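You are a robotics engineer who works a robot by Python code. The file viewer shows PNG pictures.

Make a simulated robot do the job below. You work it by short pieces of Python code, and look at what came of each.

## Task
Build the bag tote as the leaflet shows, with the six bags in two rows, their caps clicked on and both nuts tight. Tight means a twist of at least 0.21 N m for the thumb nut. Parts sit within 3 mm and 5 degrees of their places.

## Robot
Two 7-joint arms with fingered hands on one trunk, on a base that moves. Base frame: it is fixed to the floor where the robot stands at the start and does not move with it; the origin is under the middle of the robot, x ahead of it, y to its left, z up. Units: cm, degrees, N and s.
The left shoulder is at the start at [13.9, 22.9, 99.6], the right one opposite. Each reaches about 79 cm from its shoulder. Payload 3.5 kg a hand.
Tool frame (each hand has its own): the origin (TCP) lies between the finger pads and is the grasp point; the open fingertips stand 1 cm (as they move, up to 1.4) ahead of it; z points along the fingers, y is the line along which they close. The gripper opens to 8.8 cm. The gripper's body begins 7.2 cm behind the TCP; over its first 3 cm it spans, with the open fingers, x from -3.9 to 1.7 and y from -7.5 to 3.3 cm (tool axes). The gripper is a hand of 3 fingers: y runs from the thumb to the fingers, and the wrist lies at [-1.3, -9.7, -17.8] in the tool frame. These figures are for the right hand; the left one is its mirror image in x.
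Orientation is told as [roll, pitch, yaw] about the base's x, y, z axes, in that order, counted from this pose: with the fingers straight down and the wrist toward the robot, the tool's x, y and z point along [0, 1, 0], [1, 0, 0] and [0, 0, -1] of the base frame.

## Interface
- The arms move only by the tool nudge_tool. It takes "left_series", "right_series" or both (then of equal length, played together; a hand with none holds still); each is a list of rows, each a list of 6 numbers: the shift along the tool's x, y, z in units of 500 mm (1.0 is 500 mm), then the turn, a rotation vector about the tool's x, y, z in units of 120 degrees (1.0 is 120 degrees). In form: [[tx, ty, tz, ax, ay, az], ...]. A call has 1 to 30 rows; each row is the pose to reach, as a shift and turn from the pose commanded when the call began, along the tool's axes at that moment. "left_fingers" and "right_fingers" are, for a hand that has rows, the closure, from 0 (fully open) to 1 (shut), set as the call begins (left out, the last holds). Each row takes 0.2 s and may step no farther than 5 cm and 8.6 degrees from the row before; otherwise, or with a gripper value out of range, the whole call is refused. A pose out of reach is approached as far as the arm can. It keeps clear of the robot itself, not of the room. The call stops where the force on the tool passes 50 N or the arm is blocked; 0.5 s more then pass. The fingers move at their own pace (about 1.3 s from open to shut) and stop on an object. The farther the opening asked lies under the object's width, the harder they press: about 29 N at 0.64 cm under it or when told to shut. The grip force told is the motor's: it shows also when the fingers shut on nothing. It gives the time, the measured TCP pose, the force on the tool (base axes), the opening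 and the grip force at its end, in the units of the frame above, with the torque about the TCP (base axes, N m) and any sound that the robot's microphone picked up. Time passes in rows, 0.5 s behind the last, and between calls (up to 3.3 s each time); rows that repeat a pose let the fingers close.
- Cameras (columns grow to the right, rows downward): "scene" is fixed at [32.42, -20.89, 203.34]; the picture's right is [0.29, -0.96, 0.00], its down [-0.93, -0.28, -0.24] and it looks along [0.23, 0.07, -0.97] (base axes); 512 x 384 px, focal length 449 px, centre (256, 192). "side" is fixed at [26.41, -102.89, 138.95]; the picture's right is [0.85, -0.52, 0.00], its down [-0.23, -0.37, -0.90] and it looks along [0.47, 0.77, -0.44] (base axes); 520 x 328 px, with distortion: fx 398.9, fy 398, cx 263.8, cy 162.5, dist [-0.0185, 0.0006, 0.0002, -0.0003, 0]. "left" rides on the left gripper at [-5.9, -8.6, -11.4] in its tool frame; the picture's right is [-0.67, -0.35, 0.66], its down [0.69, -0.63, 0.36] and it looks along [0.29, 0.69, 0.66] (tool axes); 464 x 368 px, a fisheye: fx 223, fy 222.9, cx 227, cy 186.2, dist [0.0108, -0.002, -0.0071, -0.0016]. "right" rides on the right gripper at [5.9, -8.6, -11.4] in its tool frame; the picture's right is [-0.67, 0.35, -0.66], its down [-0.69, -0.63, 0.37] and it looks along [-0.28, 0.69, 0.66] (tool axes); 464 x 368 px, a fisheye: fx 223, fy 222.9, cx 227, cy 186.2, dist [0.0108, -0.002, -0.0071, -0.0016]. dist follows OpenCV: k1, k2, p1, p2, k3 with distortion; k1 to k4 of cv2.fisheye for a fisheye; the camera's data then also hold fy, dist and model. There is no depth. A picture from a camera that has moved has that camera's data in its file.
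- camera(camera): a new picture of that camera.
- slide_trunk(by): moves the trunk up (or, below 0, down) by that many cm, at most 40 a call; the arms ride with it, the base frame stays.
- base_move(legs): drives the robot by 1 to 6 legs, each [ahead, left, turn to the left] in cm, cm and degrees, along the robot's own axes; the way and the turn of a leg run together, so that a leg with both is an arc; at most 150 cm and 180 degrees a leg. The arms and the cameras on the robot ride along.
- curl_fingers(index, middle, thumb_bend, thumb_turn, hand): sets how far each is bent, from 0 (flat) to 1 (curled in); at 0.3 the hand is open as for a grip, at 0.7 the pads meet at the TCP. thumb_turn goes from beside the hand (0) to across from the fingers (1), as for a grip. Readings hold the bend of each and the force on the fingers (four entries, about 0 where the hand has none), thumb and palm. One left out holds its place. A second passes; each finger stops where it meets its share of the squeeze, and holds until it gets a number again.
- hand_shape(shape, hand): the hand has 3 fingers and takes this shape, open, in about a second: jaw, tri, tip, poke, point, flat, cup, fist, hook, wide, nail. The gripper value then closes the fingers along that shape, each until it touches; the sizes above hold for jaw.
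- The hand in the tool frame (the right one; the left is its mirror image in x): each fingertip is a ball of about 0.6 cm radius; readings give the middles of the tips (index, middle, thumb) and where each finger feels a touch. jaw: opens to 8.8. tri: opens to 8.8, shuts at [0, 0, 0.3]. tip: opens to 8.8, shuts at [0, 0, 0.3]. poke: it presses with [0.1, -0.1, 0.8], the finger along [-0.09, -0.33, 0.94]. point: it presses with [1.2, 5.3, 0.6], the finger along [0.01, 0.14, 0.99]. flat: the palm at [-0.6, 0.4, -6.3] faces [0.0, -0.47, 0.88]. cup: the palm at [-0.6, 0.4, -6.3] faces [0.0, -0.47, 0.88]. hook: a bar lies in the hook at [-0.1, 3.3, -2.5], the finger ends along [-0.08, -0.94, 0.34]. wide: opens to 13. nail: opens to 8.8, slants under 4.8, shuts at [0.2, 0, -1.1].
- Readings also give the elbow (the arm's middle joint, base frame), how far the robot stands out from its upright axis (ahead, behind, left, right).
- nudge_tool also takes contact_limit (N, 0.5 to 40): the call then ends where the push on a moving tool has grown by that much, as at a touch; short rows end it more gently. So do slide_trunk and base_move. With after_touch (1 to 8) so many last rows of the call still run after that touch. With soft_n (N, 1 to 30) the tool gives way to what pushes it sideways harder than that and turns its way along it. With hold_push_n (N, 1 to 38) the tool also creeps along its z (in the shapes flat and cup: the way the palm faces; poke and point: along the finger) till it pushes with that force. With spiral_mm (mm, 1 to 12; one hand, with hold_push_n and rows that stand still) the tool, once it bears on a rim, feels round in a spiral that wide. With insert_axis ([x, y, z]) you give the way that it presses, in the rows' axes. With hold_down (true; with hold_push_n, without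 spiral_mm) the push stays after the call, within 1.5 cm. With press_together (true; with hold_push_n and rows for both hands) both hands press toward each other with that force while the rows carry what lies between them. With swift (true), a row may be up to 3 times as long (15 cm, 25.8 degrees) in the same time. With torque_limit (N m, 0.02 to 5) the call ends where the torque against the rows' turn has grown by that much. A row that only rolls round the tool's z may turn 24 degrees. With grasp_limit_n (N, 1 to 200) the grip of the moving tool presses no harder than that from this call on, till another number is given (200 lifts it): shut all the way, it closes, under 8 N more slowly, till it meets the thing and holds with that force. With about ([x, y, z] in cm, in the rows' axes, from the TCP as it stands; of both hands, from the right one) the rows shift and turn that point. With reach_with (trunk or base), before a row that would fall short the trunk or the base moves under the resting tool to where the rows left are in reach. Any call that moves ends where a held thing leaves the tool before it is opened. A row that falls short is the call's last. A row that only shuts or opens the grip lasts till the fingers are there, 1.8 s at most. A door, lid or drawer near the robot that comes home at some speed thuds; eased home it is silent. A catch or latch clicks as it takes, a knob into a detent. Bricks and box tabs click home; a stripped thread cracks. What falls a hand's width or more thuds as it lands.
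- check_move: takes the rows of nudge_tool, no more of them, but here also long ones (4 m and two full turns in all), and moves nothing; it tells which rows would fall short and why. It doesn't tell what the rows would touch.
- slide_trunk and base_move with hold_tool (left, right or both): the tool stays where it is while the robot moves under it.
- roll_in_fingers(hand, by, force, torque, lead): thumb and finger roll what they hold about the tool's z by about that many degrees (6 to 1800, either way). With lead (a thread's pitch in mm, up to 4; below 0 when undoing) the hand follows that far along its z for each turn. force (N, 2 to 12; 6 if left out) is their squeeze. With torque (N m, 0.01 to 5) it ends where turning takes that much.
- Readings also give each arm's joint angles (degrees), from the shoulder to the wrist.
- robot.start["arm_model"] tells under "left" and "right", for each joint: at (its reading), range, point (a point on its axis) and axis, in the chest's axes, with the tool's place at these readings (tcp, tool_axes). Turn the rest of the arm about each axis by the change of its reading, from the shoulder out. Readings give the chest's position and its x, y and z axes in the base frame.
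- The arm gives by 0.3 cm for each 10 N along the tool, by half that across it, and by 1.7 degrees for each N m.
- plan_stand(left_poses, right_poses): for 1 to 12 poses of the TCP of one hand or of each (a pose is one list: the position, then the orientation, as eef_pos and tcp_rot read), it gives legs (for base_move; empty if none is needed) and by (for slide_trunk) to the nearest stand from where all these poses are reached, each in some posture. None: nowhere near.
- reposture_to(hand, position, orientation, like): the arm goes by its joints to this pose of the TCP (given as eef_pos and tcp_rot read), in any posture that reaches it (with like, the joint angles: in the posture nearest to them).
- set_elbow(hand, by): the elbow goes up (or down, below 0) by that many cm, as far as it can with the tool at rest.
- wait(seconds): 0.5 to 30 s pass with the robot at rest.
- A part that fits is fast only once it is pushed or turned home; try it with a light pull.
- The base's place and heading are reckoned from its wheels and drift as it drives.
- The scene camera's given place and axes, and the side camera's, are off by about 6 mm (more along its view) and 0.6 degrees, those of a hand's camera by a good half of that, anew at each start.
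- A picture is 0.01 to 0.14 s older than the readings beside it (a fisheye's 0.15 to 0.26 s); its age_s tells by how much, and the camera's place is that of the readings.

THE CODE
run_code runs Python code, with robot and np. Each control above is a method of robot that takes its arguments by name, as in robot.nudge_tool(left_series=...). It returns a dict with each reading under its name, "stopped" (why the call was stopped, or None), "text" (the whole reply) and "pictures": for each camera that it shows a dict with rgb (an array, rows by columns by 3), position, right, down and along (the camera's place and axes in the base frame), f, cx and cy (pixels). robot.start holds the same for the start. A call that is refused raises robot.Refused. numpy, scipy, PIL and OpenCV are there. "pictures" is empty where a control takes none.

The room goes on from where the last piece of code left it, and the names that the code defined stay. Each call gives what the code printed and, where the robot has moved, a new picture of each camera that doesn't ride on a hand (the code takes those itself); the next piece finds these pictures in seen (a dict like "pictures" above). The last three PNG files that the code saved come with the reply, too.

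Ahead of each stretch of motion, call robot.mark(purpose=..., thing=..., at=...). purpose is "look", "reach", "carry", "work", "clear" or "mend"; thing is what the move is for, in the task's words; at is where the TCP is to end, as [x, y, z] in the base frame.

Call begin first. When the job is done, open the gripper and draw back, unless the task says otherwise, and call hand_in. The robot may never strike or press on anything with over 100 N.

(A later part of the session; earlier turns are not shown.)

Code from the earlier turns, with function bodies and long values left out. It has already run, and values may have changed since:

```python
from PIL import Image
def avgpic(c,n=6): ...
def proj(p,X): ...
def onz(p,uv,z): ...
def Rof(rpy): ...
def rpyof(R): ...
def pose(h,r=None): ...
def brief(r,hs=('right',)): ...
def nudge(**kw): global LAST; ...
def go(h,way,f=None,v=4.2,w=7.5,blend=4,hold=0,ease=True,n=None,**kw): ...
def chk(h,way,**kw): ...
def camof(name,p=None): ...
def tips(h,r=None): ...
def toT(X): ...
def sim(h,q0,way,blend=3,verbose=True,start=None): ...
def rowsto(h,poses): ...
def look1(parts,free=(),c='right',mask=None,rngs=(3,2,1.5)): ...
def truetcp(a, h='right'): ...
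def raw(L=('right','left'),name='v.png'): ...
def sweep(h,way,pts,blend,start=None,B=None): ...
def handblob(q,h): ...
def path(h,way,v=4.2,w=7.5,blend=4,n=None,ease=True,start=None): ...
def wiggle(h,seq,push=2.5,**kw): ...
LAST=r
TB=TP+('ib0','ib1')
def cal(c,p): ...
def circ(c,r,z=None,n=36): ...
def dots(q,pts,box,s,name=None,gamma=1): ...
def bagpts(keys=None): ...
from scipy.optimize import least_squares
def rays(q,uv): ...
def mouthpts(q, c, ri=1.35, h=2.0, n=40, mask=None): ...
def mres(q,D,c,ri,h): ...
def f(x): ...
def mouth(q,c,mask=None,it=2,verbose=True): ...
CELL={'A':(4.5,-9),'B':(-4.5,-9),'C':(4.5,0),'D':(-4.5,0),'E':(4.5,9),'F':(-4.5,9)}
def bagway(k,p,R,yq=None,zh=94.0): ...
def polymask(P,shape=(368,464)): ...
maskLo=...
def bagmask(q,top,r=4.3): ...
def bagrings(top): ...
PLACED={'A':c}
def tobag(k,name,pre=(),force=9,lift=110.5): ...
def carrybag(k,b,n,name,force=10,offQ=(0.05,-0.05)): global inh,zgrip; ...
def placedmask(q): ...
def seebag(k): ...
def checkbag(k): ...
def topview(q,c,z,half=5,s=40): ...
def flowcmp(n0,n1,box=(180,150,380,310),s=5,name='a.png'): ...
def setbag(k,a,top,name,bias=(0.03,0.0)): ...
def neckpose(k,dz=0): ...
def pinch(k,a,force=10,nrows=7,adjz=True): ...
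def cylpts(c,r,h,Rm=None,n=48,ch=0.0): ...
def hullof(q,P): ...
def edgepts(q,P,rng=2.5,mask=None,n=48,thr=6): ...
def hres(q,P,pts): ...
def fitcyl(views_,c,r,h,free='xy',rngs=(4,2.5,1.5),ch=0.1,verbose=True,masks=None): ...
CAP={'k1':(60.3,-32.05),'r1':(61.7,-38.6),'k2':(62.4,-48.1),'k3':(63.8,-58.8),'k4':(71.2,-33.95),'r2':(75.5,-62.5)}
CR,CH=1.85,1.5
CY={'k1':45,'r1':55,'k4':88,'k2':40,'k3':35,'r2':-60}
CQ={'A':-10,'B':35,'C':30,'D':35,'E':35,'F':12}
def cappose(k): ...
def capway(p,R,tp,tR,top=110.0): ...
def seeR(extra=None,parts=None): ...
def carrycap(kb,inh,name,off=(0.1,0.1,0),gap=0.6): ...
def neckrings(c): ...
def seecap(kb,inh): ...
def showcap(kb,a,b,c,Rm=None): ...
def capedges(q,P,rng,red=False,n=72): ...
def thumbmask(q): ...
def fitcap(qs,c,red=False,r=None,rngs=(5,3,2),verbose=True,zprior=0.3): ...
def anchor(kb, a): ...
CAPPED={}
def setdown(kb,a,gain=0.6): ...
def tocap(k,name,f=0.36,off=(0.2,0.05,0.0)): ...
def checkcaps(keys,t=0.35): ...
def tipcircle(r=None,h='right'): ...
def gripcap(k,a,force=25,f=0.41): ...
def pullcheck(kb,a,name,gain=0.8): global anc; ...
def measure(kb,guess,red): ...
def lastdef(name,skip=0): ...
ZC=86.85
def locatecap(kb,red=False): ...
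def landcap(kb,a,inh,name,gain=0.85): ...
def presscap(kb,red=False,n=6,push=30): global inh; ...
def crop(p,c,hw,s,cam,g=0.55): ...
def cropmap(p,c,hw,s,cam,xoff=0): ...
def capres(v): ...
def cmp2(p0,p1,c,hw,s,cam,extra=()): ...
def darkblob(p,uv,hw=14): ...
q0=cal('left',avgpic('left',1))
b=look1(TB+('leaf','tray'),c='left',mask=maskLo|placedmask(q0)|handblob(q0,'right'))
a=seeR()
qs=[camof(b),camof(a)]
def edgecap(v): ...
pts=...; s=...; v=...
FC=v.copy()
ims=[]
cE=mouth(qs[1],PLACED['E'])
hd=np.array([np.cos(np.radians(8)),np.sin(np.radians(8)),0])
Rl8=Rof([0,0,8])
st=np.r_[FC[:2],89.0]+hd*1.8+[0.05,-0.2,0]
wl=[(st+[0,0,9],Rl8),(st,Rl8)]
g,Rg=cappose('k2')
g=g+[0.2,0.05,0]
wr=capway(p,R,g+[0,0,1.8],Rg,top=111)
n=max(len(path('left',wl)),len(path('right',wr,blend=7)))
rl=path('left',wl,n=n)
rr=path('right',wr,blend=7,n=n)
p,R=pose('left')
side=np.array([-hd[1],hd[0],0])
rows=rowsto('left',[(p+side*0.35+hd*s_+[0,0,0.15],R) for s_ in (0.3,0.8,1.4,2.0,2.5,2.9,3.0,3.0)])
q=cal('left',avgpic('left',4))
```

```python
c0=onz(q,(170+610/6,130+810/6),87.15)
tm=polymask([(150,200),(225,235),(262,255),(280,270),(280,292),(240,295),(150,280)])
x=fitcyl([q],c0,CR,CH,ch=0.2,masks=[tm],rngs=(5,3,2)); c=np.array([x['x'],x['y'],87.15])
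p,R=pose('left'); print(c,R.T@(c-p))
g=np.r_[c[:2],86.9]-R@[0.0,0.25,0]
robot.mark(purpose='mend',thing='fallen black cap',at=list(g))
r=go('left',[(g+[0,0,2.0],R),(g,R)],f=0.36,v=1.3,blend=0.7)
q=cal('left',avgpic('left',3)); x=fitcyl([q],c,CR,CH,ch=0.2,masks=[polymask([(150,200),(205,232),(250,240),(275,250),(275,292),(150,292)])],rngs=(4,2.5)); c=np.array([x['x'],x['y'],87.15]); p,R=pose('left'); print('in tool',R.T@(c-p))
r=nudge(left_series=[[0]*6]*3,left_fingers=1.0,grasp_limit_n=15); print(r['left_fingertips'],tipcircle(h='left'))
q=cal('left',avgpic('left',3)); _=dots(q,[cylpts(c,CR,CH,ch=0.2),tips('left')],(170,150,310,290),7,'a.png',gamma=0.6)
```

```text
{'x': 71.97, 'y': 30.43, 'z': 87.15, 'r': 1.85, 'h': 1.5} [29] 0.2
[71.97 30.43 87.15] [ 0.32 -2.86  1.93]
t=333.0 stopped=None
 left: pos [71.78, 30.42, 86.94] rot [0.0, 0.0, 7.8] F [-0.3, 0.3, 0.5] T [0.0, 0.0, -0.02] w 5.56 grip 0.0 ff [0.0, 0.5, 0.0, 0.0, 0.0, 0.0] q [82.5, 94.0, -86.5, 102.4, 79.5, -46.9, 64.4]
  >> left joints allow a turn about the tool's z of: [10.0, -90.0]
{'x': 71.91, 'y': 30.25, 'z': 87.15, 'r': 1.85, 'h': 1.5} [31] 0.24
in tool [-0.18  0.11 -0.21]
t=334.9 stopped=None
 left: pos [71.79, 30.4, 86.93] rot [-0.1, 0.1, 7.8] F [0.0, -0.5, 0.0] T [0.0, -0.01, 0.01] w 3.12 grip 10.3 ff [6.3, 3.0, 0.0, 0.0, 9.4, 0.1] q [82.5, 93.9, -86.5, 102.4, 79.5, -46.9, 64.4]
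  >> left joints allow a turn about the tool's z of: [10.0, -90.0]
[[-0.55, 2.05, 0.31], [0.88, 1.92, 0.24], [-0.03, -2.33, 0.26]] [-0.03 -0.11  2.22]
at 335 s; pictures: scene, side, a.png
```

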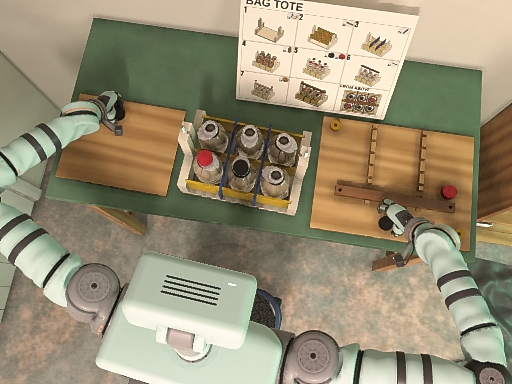

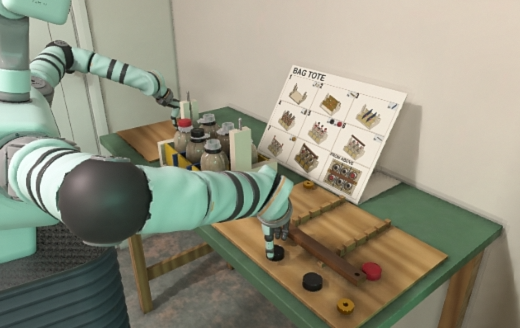

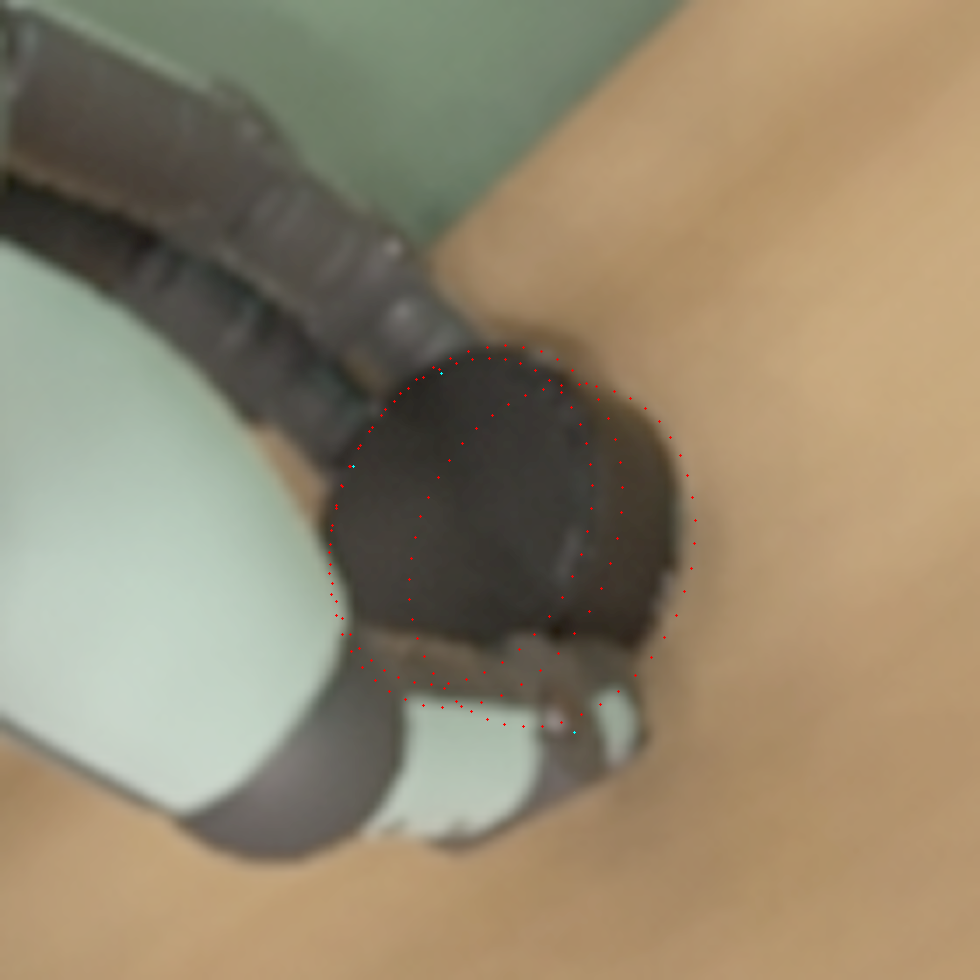

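```python
import inspect
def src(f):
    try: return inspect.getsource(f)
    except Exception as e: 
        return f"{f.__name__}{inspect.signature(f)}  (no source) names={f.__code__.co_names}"
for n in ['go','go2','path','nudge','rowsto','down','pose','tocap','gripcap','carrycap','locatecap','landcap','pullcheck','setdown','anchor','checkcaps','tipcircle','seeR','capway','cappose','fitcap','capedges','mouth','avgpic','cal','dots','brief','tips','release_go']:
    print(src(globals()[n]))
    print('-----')
print(CELL,PLACED,CAPPED,CAP,CQ,ZC)
```

```text
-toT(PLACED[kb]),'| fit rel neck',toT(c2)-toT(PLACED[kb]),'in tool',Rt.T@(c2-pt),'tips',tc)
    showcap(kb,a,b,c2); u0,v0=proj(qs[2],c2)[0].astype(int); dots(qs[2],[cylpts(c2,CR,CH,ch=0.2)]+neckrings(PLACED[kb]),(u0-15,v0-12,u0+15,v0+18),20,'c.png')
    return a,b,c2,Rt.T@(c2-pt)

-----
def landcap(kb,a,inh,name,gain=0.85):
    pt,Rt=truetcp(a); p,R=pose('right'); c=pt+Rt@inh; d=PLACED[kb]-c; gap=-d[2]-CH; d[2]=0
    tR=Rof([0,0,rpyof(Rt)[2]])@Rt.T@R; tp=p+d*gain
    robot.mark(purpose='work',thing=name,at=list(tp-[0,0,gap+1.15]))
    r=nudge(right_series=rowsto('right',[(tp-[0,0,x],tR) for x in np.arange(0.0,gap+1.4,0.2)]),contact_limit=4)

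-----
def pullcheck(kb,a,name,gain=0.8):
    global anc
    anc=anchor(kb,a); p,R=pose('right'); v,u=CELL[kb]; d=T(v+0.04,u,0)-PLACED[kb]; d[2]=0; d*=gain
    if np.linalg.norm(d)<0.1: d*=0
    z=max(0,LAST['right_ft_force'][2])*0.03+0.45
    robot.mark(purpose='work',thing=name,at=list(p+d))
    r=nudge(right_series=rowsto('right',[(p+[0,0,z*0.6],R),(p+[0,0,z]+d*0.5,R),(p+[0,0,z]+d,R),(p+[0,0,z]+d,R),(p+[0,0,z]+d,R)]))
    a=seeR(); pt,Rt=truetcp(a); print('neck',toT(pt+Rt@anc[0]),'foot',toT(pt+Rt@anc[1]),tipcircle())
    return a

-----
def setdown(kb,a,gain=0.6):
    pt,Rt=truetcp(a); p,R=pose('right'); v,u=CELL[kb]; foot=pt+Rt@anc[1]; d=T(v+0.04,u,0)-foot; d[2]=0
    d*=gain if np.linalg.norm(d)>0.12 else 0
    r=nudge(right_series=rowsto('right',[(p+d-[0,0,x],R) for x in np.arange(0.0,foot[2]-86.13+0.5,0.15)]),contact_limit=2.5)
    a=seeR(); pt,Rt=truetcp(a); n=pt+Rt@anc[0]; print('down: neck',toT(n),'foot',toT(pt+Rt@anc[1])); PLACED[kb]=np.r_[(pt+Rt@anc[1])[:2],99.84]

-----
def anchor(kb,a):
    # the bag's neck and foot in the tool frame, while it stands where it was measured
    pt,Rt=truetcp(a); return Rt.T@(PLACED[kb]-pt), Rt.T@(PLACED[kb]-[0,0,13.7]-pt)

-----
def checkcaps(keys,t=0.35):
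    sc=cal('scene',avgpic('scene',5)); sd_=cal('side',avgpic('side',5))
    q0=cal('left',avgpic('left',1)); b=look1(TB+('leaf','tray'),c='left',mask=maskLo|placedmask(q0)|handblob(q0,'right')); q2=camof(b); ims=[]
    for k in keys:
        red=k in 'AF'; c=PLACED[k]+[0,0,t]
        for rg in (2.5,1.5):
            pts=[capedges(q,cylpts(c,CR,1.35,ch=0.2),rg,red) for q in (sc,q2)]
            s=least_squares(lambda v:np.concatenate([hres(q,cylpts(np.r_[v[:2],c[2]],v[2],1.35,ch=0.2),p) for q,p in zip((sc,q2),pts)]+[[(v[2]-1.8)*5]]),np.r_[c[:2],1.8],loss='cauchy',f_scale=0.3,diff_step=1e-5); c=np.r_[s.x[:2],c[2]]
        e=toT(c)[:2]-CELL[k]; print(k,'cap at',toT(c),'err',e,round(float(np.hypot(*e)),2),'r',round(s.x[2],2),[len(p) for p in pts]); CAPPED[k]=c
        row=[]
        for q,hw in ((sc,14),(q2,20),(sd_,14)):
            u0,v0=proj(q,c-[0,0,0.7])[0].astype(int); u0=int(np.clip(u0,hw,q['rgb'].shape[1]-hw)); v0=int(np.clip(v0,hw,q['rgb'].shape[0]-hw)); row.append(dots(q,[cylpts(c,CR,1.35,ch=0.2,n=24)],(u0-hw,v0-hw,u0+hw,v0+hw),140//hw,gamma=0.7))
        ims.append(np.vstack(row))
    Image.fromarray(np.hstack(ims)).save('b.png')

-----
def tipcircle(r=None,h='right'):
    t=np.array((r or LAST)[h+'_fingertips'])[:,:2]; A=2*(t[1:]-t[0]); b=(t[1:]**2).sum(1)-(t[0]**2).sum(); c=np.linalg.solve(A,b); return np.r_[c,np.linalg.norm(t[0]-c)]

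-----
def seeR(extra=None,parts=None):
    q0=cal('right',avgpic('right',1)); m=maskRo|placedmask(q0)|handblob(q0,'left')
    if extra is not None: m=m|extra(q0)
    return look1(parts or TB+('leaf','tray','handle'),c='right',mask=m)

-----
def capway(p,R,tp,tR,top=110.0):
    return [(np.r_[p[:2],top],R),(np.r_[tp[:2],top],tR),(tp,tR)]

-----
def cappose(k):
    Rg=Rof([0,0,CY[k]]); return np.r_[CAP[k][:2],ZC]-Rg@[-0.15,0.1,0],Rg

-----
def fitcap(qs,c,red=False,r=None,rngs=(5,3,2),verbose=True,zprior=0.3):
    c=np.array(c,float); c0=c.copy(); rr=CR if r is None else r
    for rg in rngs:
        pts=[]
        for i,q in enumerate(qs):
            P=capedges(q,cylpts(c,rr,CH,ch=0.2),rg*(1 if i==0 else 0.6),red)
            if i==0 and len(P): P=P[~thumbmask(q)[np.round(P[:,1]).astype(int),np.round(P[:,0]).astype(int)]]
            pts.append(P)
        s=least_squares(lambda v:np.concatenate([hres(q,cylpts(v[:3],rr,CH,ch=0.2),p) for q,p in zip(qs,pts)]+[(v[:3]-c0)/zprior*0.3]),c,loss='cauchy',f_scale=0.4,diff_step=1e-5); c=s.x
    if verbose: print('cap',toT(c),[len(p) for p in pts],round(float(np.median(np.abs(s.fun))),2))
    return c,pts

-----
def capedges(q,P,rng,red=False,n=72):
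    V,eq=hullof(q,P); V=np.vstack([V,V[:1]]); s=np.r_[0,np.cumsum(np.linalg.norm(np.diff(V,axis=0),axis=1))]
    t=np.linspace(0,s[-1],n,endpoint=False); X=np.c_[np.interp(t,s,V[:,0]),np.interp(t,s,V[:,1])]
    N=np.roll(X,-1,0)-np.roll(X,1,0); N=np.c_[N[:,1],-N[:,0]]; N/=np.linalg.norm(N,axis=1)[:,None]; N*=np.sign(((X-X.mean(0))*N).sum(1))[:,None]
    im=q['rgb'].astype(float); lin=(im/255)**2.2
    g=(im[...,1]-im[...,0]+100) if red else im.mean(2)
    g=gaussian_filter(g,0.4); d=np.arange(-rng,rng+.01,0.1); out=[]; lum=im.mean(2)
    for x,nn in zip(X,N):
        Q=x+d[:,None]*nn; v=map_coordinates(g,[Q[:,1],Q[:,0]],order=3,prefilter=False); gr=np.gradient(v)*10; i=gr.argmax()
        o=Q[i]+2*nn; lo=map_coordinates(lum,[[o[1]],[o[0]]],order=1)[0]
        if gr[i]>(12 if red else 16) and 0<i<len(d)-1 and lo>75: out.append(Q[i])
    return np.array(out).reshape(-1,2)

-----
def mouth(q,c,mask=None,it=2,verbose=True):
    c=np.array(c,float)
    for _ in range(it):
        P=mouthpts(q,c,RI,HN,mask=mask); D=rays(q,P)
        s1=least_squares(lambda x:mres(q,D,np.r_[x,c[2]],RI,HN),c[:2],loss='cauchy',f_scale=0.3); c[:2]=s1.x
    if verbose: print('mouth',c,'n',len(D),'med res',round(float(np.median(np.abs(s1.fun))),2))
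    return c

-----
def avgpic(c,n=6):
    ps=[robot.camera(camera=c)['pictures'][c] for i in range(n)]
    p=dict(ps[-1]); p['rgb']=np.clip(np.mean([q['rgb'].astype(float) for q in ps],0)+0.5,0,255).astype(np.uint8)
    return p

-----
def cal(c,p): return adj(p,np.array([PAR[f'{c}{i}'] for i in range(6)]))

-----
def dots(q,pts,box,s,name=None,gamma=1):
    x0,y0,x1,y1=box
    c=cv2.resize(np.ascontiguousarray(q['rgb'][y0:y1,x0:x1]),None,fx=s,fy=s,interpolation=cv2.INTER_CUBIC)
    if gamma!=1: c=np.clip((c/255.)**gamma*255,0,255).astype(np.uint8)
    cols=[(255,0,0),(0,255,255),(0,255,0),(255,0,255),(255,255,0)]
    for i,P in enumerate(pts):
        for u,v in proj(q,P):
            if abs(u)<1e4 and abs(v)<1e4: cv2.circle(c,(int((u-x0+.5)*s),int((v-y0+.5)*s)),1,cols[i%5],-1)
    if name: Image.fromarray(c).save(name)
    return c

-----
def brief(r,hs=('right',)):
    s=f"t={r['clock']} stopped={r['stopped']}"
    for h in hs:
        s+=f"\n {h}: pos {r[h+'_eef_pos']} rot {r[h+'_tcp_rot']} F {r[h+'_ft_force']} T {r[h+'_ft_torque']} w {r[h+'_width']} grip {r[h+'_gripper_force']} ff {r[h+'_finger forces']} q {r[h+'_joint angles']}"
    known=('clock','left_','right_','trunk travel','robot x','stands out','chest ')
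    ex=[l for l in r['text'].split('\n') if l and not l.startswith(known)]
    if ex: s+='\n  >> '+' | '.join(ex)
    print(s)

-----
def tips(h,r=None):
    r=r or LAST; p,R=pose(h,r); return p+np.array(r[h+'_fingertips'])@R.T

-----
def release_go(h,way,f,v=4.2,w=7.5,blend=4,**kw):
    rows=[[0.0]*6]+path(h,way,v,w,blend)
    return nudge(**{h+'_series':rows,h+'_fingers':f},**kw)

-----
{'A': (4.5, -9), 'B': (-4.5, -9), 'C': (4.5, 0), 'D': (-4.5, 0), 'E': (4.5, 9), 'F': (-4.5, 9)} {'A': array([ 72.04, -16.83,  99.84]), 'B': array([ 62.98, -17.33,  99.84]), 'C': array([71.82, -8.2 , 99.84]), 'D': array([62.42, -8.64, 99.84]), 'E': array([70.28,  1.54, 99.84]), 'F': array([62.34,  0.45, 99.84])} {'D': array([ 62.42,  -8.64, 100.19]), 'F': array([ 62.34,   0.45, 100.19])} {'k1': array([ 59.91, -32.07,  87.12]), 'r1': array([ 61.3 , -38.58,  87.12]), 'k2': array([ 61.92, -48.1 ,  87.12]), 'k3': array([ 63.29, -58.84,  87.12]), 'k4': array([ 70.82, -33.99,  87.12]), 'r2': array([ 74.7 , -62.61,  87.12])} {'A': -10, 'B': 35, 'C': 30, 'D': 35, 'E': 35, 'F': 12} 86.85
at 335 s; pictures: none, as the robot has not moved
```

```python
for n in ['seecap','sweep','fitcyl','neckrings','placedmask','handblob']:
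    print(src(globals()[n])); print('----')
ps={c:avgpic(c,2) for c in ('scene','side','left','right')}
Image.fromarray(np.hstack([ps['left']['rgb'],ps['right']['rgb']])).resize((1856,736),Image.BICUBIC).save('a.png')
Image.fromarray(ps['scene']['rgb']).resize((1536,1152),Image.BICUBIC).save('b.png')
Image.fromarray(ps['side']['rgb']).resize((1560,984),Image.BICUBIC).save('c.png')
brief(LAST,('left','right')); print(CY,CR,CH, LAST.keys())
```

```text
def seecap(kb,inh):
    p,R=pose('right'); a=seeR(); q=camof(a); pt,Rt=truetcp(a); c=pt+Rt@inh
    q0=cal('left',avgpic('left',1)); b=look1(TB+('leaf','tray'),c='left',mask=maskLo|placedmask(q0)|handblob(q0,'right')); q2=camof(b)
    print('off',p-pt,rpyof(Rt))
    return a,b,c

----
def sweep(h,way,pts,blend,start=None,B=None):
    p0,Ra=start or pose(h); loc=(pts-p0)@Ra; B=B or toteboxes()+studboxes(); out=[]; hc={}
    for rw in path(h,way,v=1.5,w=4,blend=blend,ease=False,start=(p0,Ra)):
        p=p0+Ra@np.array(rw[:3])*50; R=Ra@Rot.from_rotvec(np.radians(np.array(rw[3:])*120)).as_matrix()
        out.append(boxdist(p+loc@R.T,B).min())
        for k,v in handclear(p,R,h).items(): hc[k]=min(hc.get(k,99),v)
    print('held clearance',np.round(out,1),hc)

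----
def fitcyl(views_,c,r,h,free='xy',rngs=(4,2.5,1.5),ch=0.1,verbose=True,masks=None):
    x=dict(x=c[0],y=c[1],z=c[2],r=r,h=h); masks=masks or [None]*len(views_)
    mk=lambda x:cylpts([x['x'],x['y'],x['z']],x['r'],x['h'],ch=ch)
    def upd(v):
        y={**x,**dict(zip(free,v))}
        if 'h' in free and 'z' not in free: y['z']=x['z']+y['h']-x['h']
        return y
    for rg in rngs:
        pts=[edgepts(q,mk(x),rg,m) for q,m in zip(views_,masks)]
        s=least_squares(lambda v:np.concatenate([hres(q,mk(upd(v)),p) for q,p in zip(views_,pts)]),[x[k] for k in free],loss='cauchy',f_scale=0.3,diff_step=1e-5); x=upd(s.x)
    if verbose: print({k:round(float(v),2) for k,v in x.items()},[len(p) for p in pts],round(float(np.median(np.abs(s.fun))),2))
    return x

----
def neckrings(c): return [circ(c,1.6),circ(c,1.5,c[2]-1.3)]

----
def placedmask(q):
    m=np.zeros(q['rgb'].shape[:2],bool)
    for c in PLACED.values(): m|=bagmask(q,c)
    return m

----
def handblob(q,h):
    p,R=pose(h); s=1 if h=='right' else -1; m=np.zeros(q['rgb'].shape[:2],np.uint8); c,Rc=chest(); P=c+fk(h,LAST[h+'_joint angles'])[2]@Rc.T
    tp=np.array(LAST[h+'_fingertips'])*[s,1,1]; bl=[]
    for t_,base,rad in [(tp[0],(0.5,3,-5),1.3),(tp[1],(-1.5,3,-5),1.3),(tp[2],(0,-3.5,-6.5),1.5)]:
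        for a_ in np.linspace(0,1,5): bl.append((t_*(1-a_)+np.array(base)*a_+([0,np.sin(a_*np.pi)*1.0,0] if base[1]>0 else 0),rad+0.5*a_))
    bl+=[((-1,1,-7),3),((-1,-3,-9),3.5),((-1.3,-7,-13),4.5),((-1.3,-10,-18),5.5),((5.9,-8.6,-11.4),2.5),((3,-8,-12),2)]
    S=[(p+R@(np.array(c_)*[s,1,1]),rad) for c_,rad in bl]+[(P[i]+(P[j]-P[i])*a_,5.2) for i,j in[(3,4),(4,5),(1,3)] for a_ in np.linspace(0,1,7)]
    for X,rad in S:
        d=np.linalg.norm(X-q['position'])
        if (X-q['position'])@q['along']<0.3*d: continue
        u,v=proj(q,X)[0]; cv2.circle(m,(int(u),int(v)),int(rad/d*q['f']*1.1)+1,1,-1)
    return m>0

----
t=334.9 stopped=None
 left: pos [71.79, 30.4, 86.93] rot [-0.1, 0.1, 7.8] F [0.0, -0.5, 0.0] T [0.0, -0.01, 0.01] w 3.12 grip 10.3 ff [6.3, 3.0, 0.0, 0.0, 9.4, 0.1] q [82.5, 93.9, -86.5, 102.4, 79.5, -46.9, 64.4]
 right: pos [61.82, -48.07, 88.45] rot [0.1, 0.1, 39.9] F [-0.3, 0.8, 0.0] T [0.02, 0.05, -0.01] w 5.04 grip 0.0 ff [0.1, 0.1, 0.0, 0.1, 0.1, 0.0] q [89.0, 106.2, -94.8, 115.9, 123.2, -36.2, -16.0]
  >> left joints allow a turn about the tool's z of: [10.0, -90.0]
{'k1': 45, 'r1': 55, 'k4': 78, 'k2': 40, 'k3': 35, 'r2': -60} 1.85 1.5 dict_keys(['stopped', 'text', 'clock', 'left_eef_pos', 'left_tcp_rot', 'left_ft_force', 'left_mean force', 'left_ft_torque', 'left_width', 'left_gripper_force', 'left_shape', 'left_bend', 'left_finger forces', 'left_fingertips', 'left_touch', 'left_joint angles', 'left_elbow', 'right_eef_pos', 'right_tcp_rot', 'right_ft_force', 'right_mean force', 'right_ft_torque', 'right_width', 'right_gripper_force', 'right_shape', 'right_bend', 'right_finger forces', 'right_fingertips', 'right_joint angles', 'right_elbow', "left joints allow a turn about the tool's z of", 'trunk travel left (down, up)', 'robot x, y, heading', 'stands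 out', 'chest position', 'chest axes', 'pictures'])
at 335 s; pictures: a.png, b.png, c.png
```

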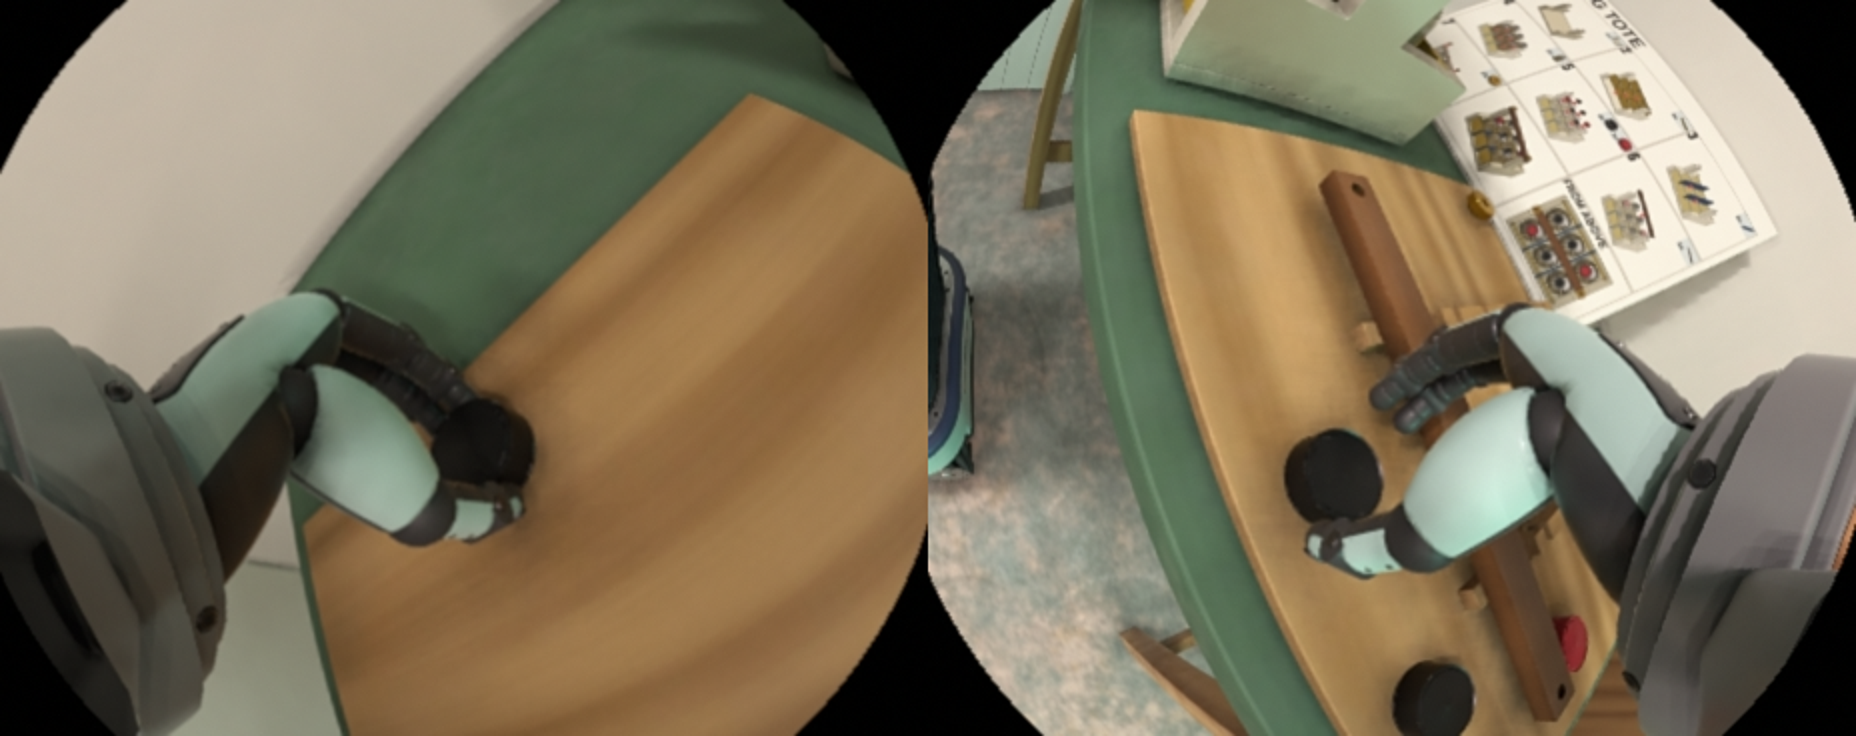

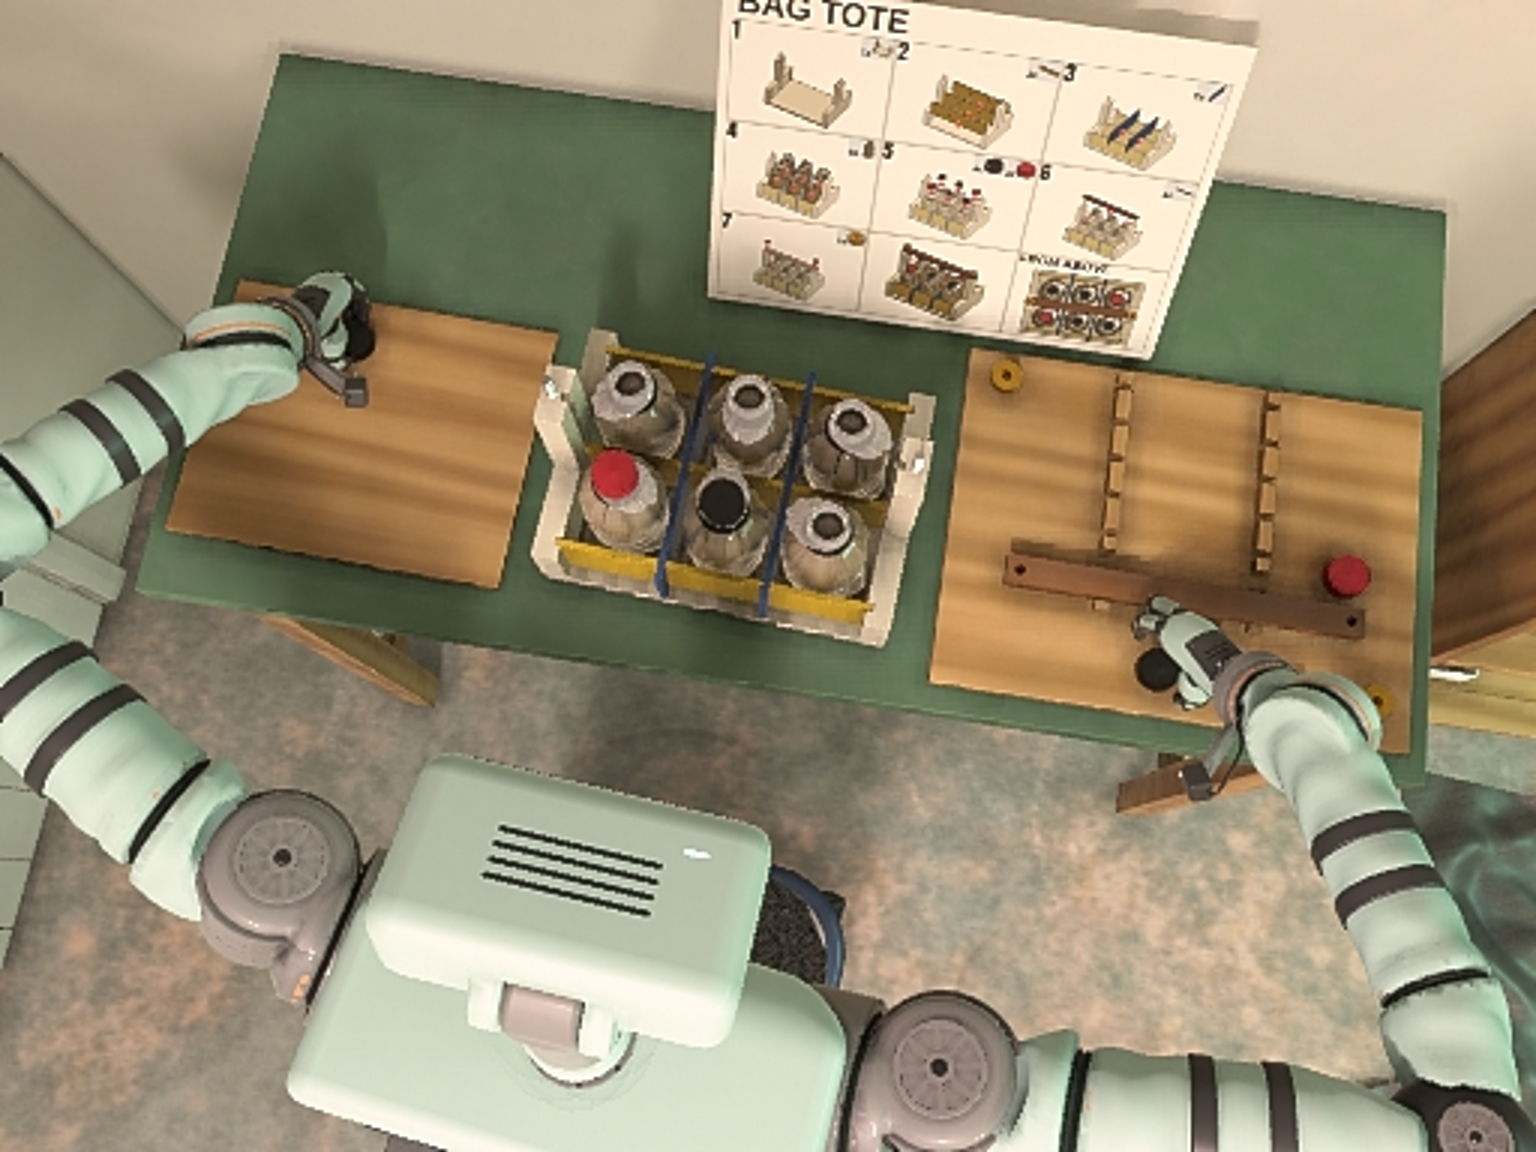

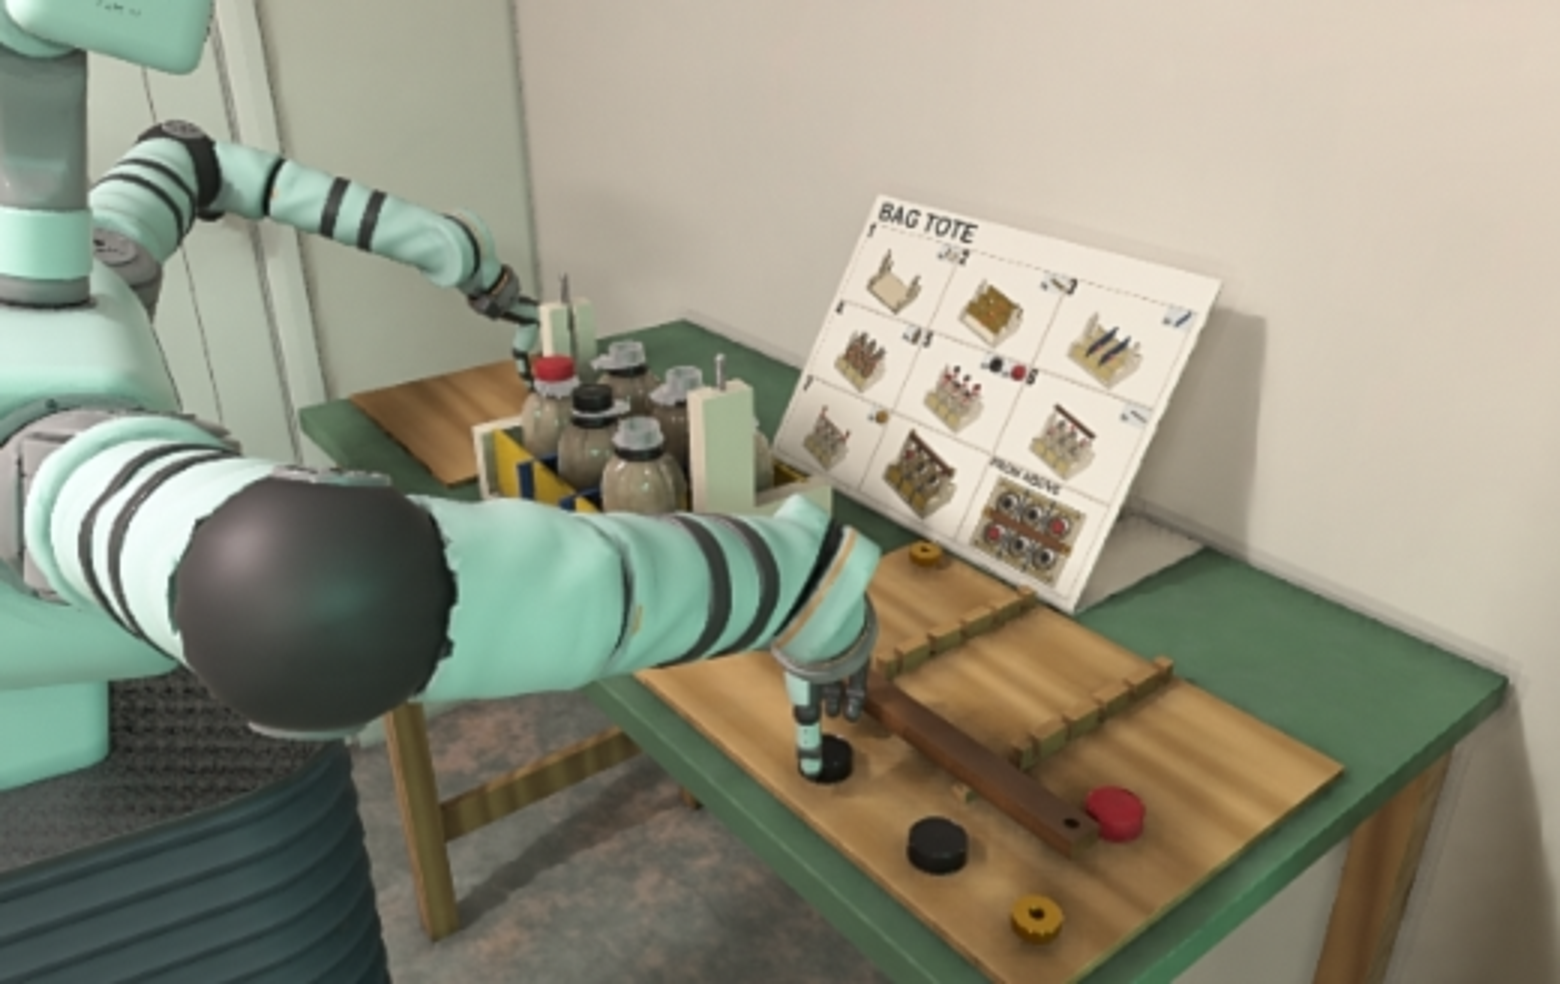

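```python
q=cal('left',avgpic('left',6)); dots(q,[],(195,175,290,270),10,'c.png',gamma=0.45)
a=seeR()
robot.mark(purpose='reach',thing='black cap for the back middle bag',at=[61.9,-48.1,86.85])
out=gripcap('k2',a); print(out)
```

```text
{'r335': (149, 0.21)}
r335 [-0.08  0.06  0.07  0.07  0.03  0.07]
cap [ 62.09 -48.1   87.12] [0.17 0.   0.  ] in tool [-0.2   0.19  1.21]
t=336.2 stopped=None
 right: pos [62.22, -47.97, 86.98] rot [0.1, 0.1, 39.9] F [0.0, 0.5, -0.7] T [-0.01, 0.0, 0.0] w 5.04 grip 0.0 ff [0.0, 0.0, 0.0, 0.1, 0.0, 0.0] q [87.2, 104.7, -95.4, 115.1, 122.0, -33.5, -17.2]
  >> right joints allow a turn about the tool's z of: [0.0, -90.0]
{'r336': (175, 0.16)}
r336 [-0.08  0.12 -0.23 -0.01  0.03  0.06]
before closing, in tool [-0.04  0.08 -0.08]
t=337.9 stopped=None
 right: pos [62.21, -47.96, 86.98] rot [0.1, 0.1, 39.9] F [-0.6, -0.2, 1.0] T [0.07, -0.01, 0.0] w 2.76 grip 24.8 ff [15.2, 7.7, 0.0, 0.0, 23.2, 0.0] q [87.2, 104.7, -95.4, 115.1, 122.0, -33.5, -17.2]
  >> right joints allow a turn about the tool's z of: [0.0, -90.0]
[[0.49, 2.08, 0.29], [-0.94, 2.05, 0.29], [-0.09, -2.19, 0.19]] [[0.44, 1.74, 0.36], [-0.91, 1.59, 0.32], [-0.1, -1.88, 0.2]] [-0.18 -0.    2.19]
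{'r337': (152, 0.26)}
r337 [ 0.01  0.03  0.08 -0.    0.04  0.04]
tcp [ 62.28 -47.98  86.93] [ 0.11  0.06 39.86] cap as before in tool [ 0.03 -0.23 -0.19]
('r337', array([ 62.09, -48.1 ,  87.12]))
at 338 s; pictures: scene, side, c.png, a.png
```

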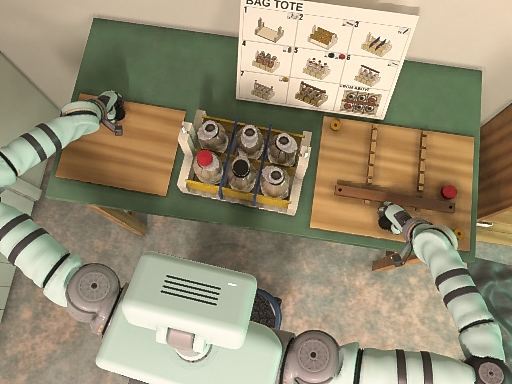

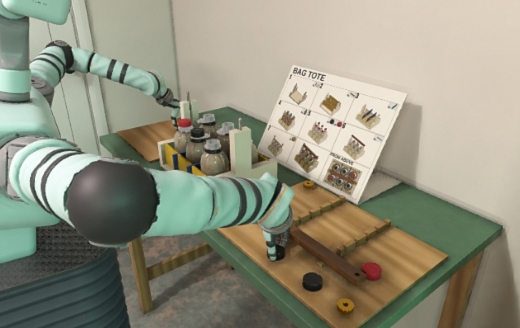

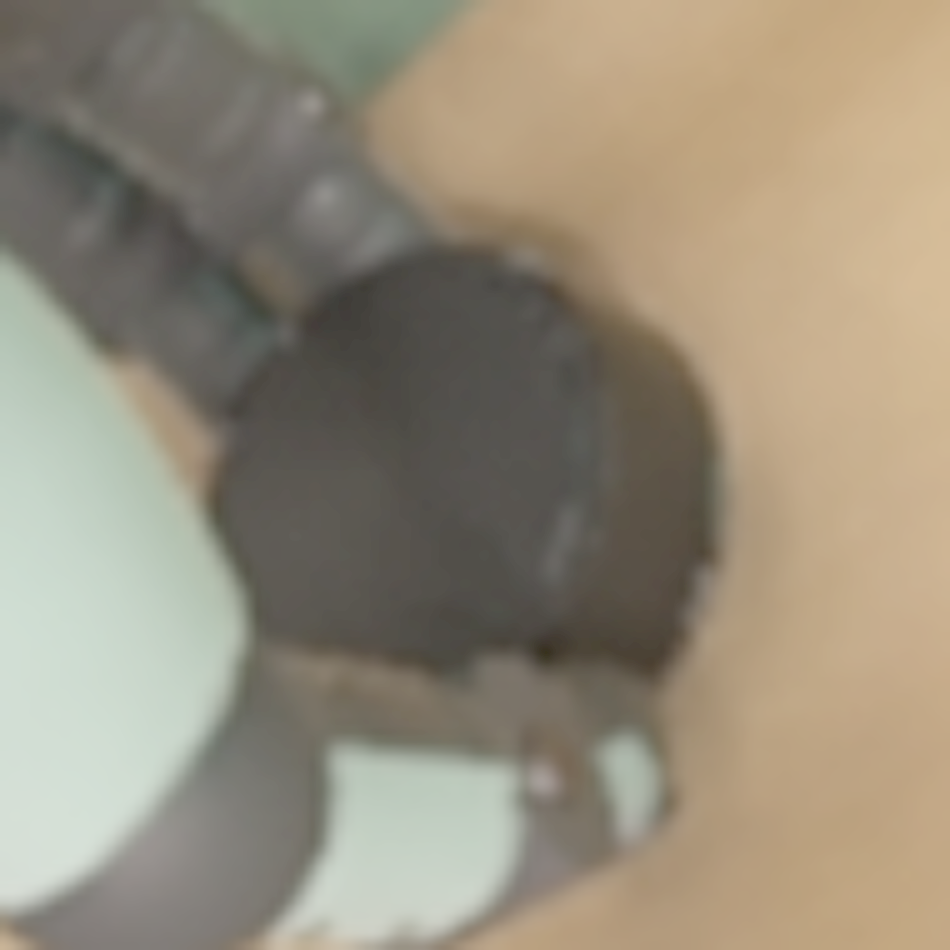

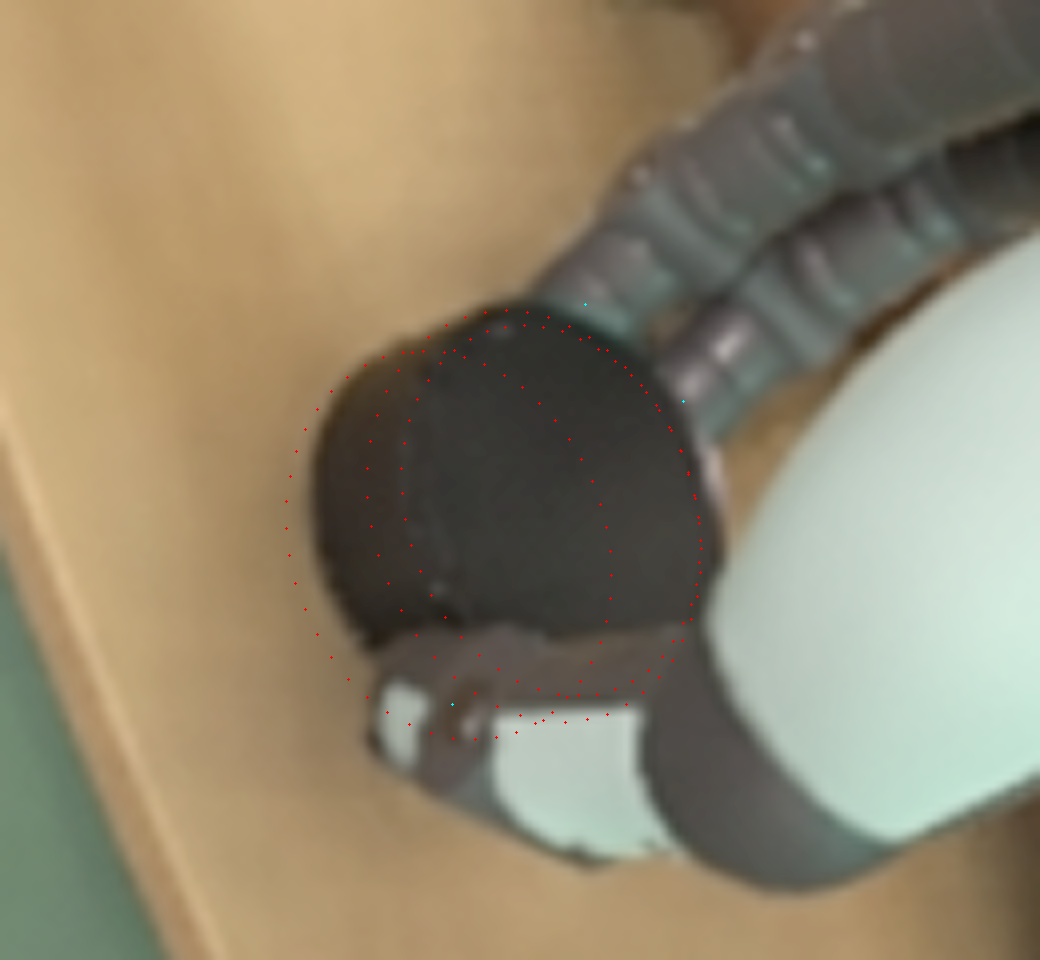

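```python
INH={'left':np.array([-0.05,0.1,-0.25]),'right':np.array([-0.15,0.05,-0.19])}
p,R=pose('left'); tR=Rof([0,0,10]); tpL=PLACED['E']+[0,0,0.5+CH]-tR@INH['left']+[0,0,0.1]
wl=capway(p,R,tpL,tR,top=110.5)
sim('left',LAST['left_joint angles'],wl,blend=7); sweep('left',wl,cylpts(p+R@INH['left'],CR,CH,n=12),7)
pr,Rr=pose('right'); wr=[(np.r_[pr[:2],110.5],Rr),(np.array([68.5,-21,110.5]),Rof([0,0,30]))]
sim('right',LAST['right_joint angles'],wr,blend=9); sweep('right',wr,cylpts(pr+Rr@INH['right'],CR,CH,n=12),9)
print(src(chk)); print(len(path('left',wl,blend=7)),len(path('right',wr,blend=7)))
print(LAST['left_elbow'],LAST['right_elbow'], tpL)
```

```text
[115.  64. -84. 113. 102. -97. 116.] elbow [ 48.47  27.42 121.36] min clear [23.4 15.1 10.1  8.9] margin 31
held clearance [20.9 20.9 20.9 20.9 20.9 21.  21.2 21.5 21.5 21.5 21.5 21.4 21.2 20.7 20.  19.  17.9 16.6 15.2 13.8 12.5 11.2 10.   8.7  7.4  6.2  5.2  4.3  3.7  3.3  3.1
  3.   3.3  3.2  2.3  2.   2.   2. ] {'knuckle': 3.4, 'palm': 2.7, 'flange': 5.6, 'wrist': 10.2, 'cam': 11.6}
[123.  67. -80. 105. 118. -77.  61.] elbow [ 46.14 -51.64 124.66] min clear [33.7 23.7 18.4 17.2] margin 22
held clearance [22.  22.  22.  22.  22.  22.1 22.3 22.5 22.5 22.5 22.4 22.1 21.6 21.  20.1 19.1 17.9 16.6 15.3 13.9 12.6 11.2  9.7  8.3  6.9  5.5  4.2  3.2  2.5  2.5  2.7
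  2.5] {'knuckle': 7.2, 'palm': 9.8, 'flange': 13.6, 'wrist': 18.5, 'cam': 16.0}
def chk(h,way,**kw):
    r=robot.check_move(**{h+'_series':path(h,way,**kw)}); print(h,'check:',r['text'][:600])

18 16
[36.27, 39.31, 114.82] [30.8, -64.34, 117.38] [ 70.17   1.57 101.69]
at 338 s; pictures: none, as the robot has not moved
```

```python
wr=[(np.r_[pr[:2],111.5],Rr),(np.array([70.5,-21,111.5]),Rof([0,0,30]))]
wl=capway(p,R,tpL,tR,top=111)
robot.mark(purpose='carry',thing='black cap for the back left bag',at=list(tpL-[0,0,0.6]))
n=max(len(path('left',wl,blend=7)),len(path('right',wr,blend=7)))
L=path('left',wl,blend=7,n=n); Rr_=path('right',wr,blend=7,n=n)
r=nudge(left_series=L+[L[-1]],right_series=Rr_+[Rr_[-1]])
def seeH(h):
    if h=='right': return seeR()
    q0=cal('left',avgpic('left',1)); return look1(TB+('leaf','tray'),c='left',mask=maskLo|placedmask(q0)|handblob(q0,'right'))
aL=seeH('left'); aR=seeH('right'); print(tipcircle(h='left'),tipcircle(h='right'))
pt,Rt=truetcp(aL,'left'); c=pt+Rt@INH['left']; print(pt,rpyof(Rt),toT(c)-toT(PLACED['E']))
showcap('E',aL,aR,c)
Image.fromarray(np.hstack([camof(aL)['rgb'],camof(aR)['rgb']])).resize((1856,736),Image.BICUBIC).save('b.png')
```

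```text
t=342.2 stopped=None
 left: pos [70.08, 1.49, 101.65] rot [0.0, -0.2, 10.1] F [0.5, 0.2, -0.1] T [0.01, -0.01, -0.03] w 2.94 grip 10.7 ff [7.2, 2.5, 0.1, 0.0, 9.5, 0.1] q [115.3, 64.0, -85.8, 113.3, 101.3, -95.5, 116.5]
 right: pos [70.15, -21.05, 111.6] rot [-0.1, -0.2, 30.1] F [-0.1, -0.1, -0.2] T [0.04, 0.0, -0.01] w 2.42 grip 17.8 ff [15.8, 8.0, 0.1, 0.0, 20.8, 0.1] q [121.9, 64.8, -79.6, 100.3, 118.3, -78.1, 58.2]
  >> left joints allow a turn about the tool's z of: [130.0, -80.0] | right joints allow a turn about the tool's z of: [110.0, -80.0]
{'l338': (210, 0.24)}
l338 [ 0.01  0.06  0.    0.03 -0.16  0.03]
{'r339': (363, 0.15)}
r339 [-0.08 -0.05 -0.01  0.09  0.03  0.05]
[-0.12 -0.12  2.21] [ 0.16 -0.02  2.07]
[ 70.05   1.54 101.65] [ 0.11 -0.32 10.12] [-0.12 -0.02  2.06]
at 342 s; pictures: scene, side, a.png, b.png
```

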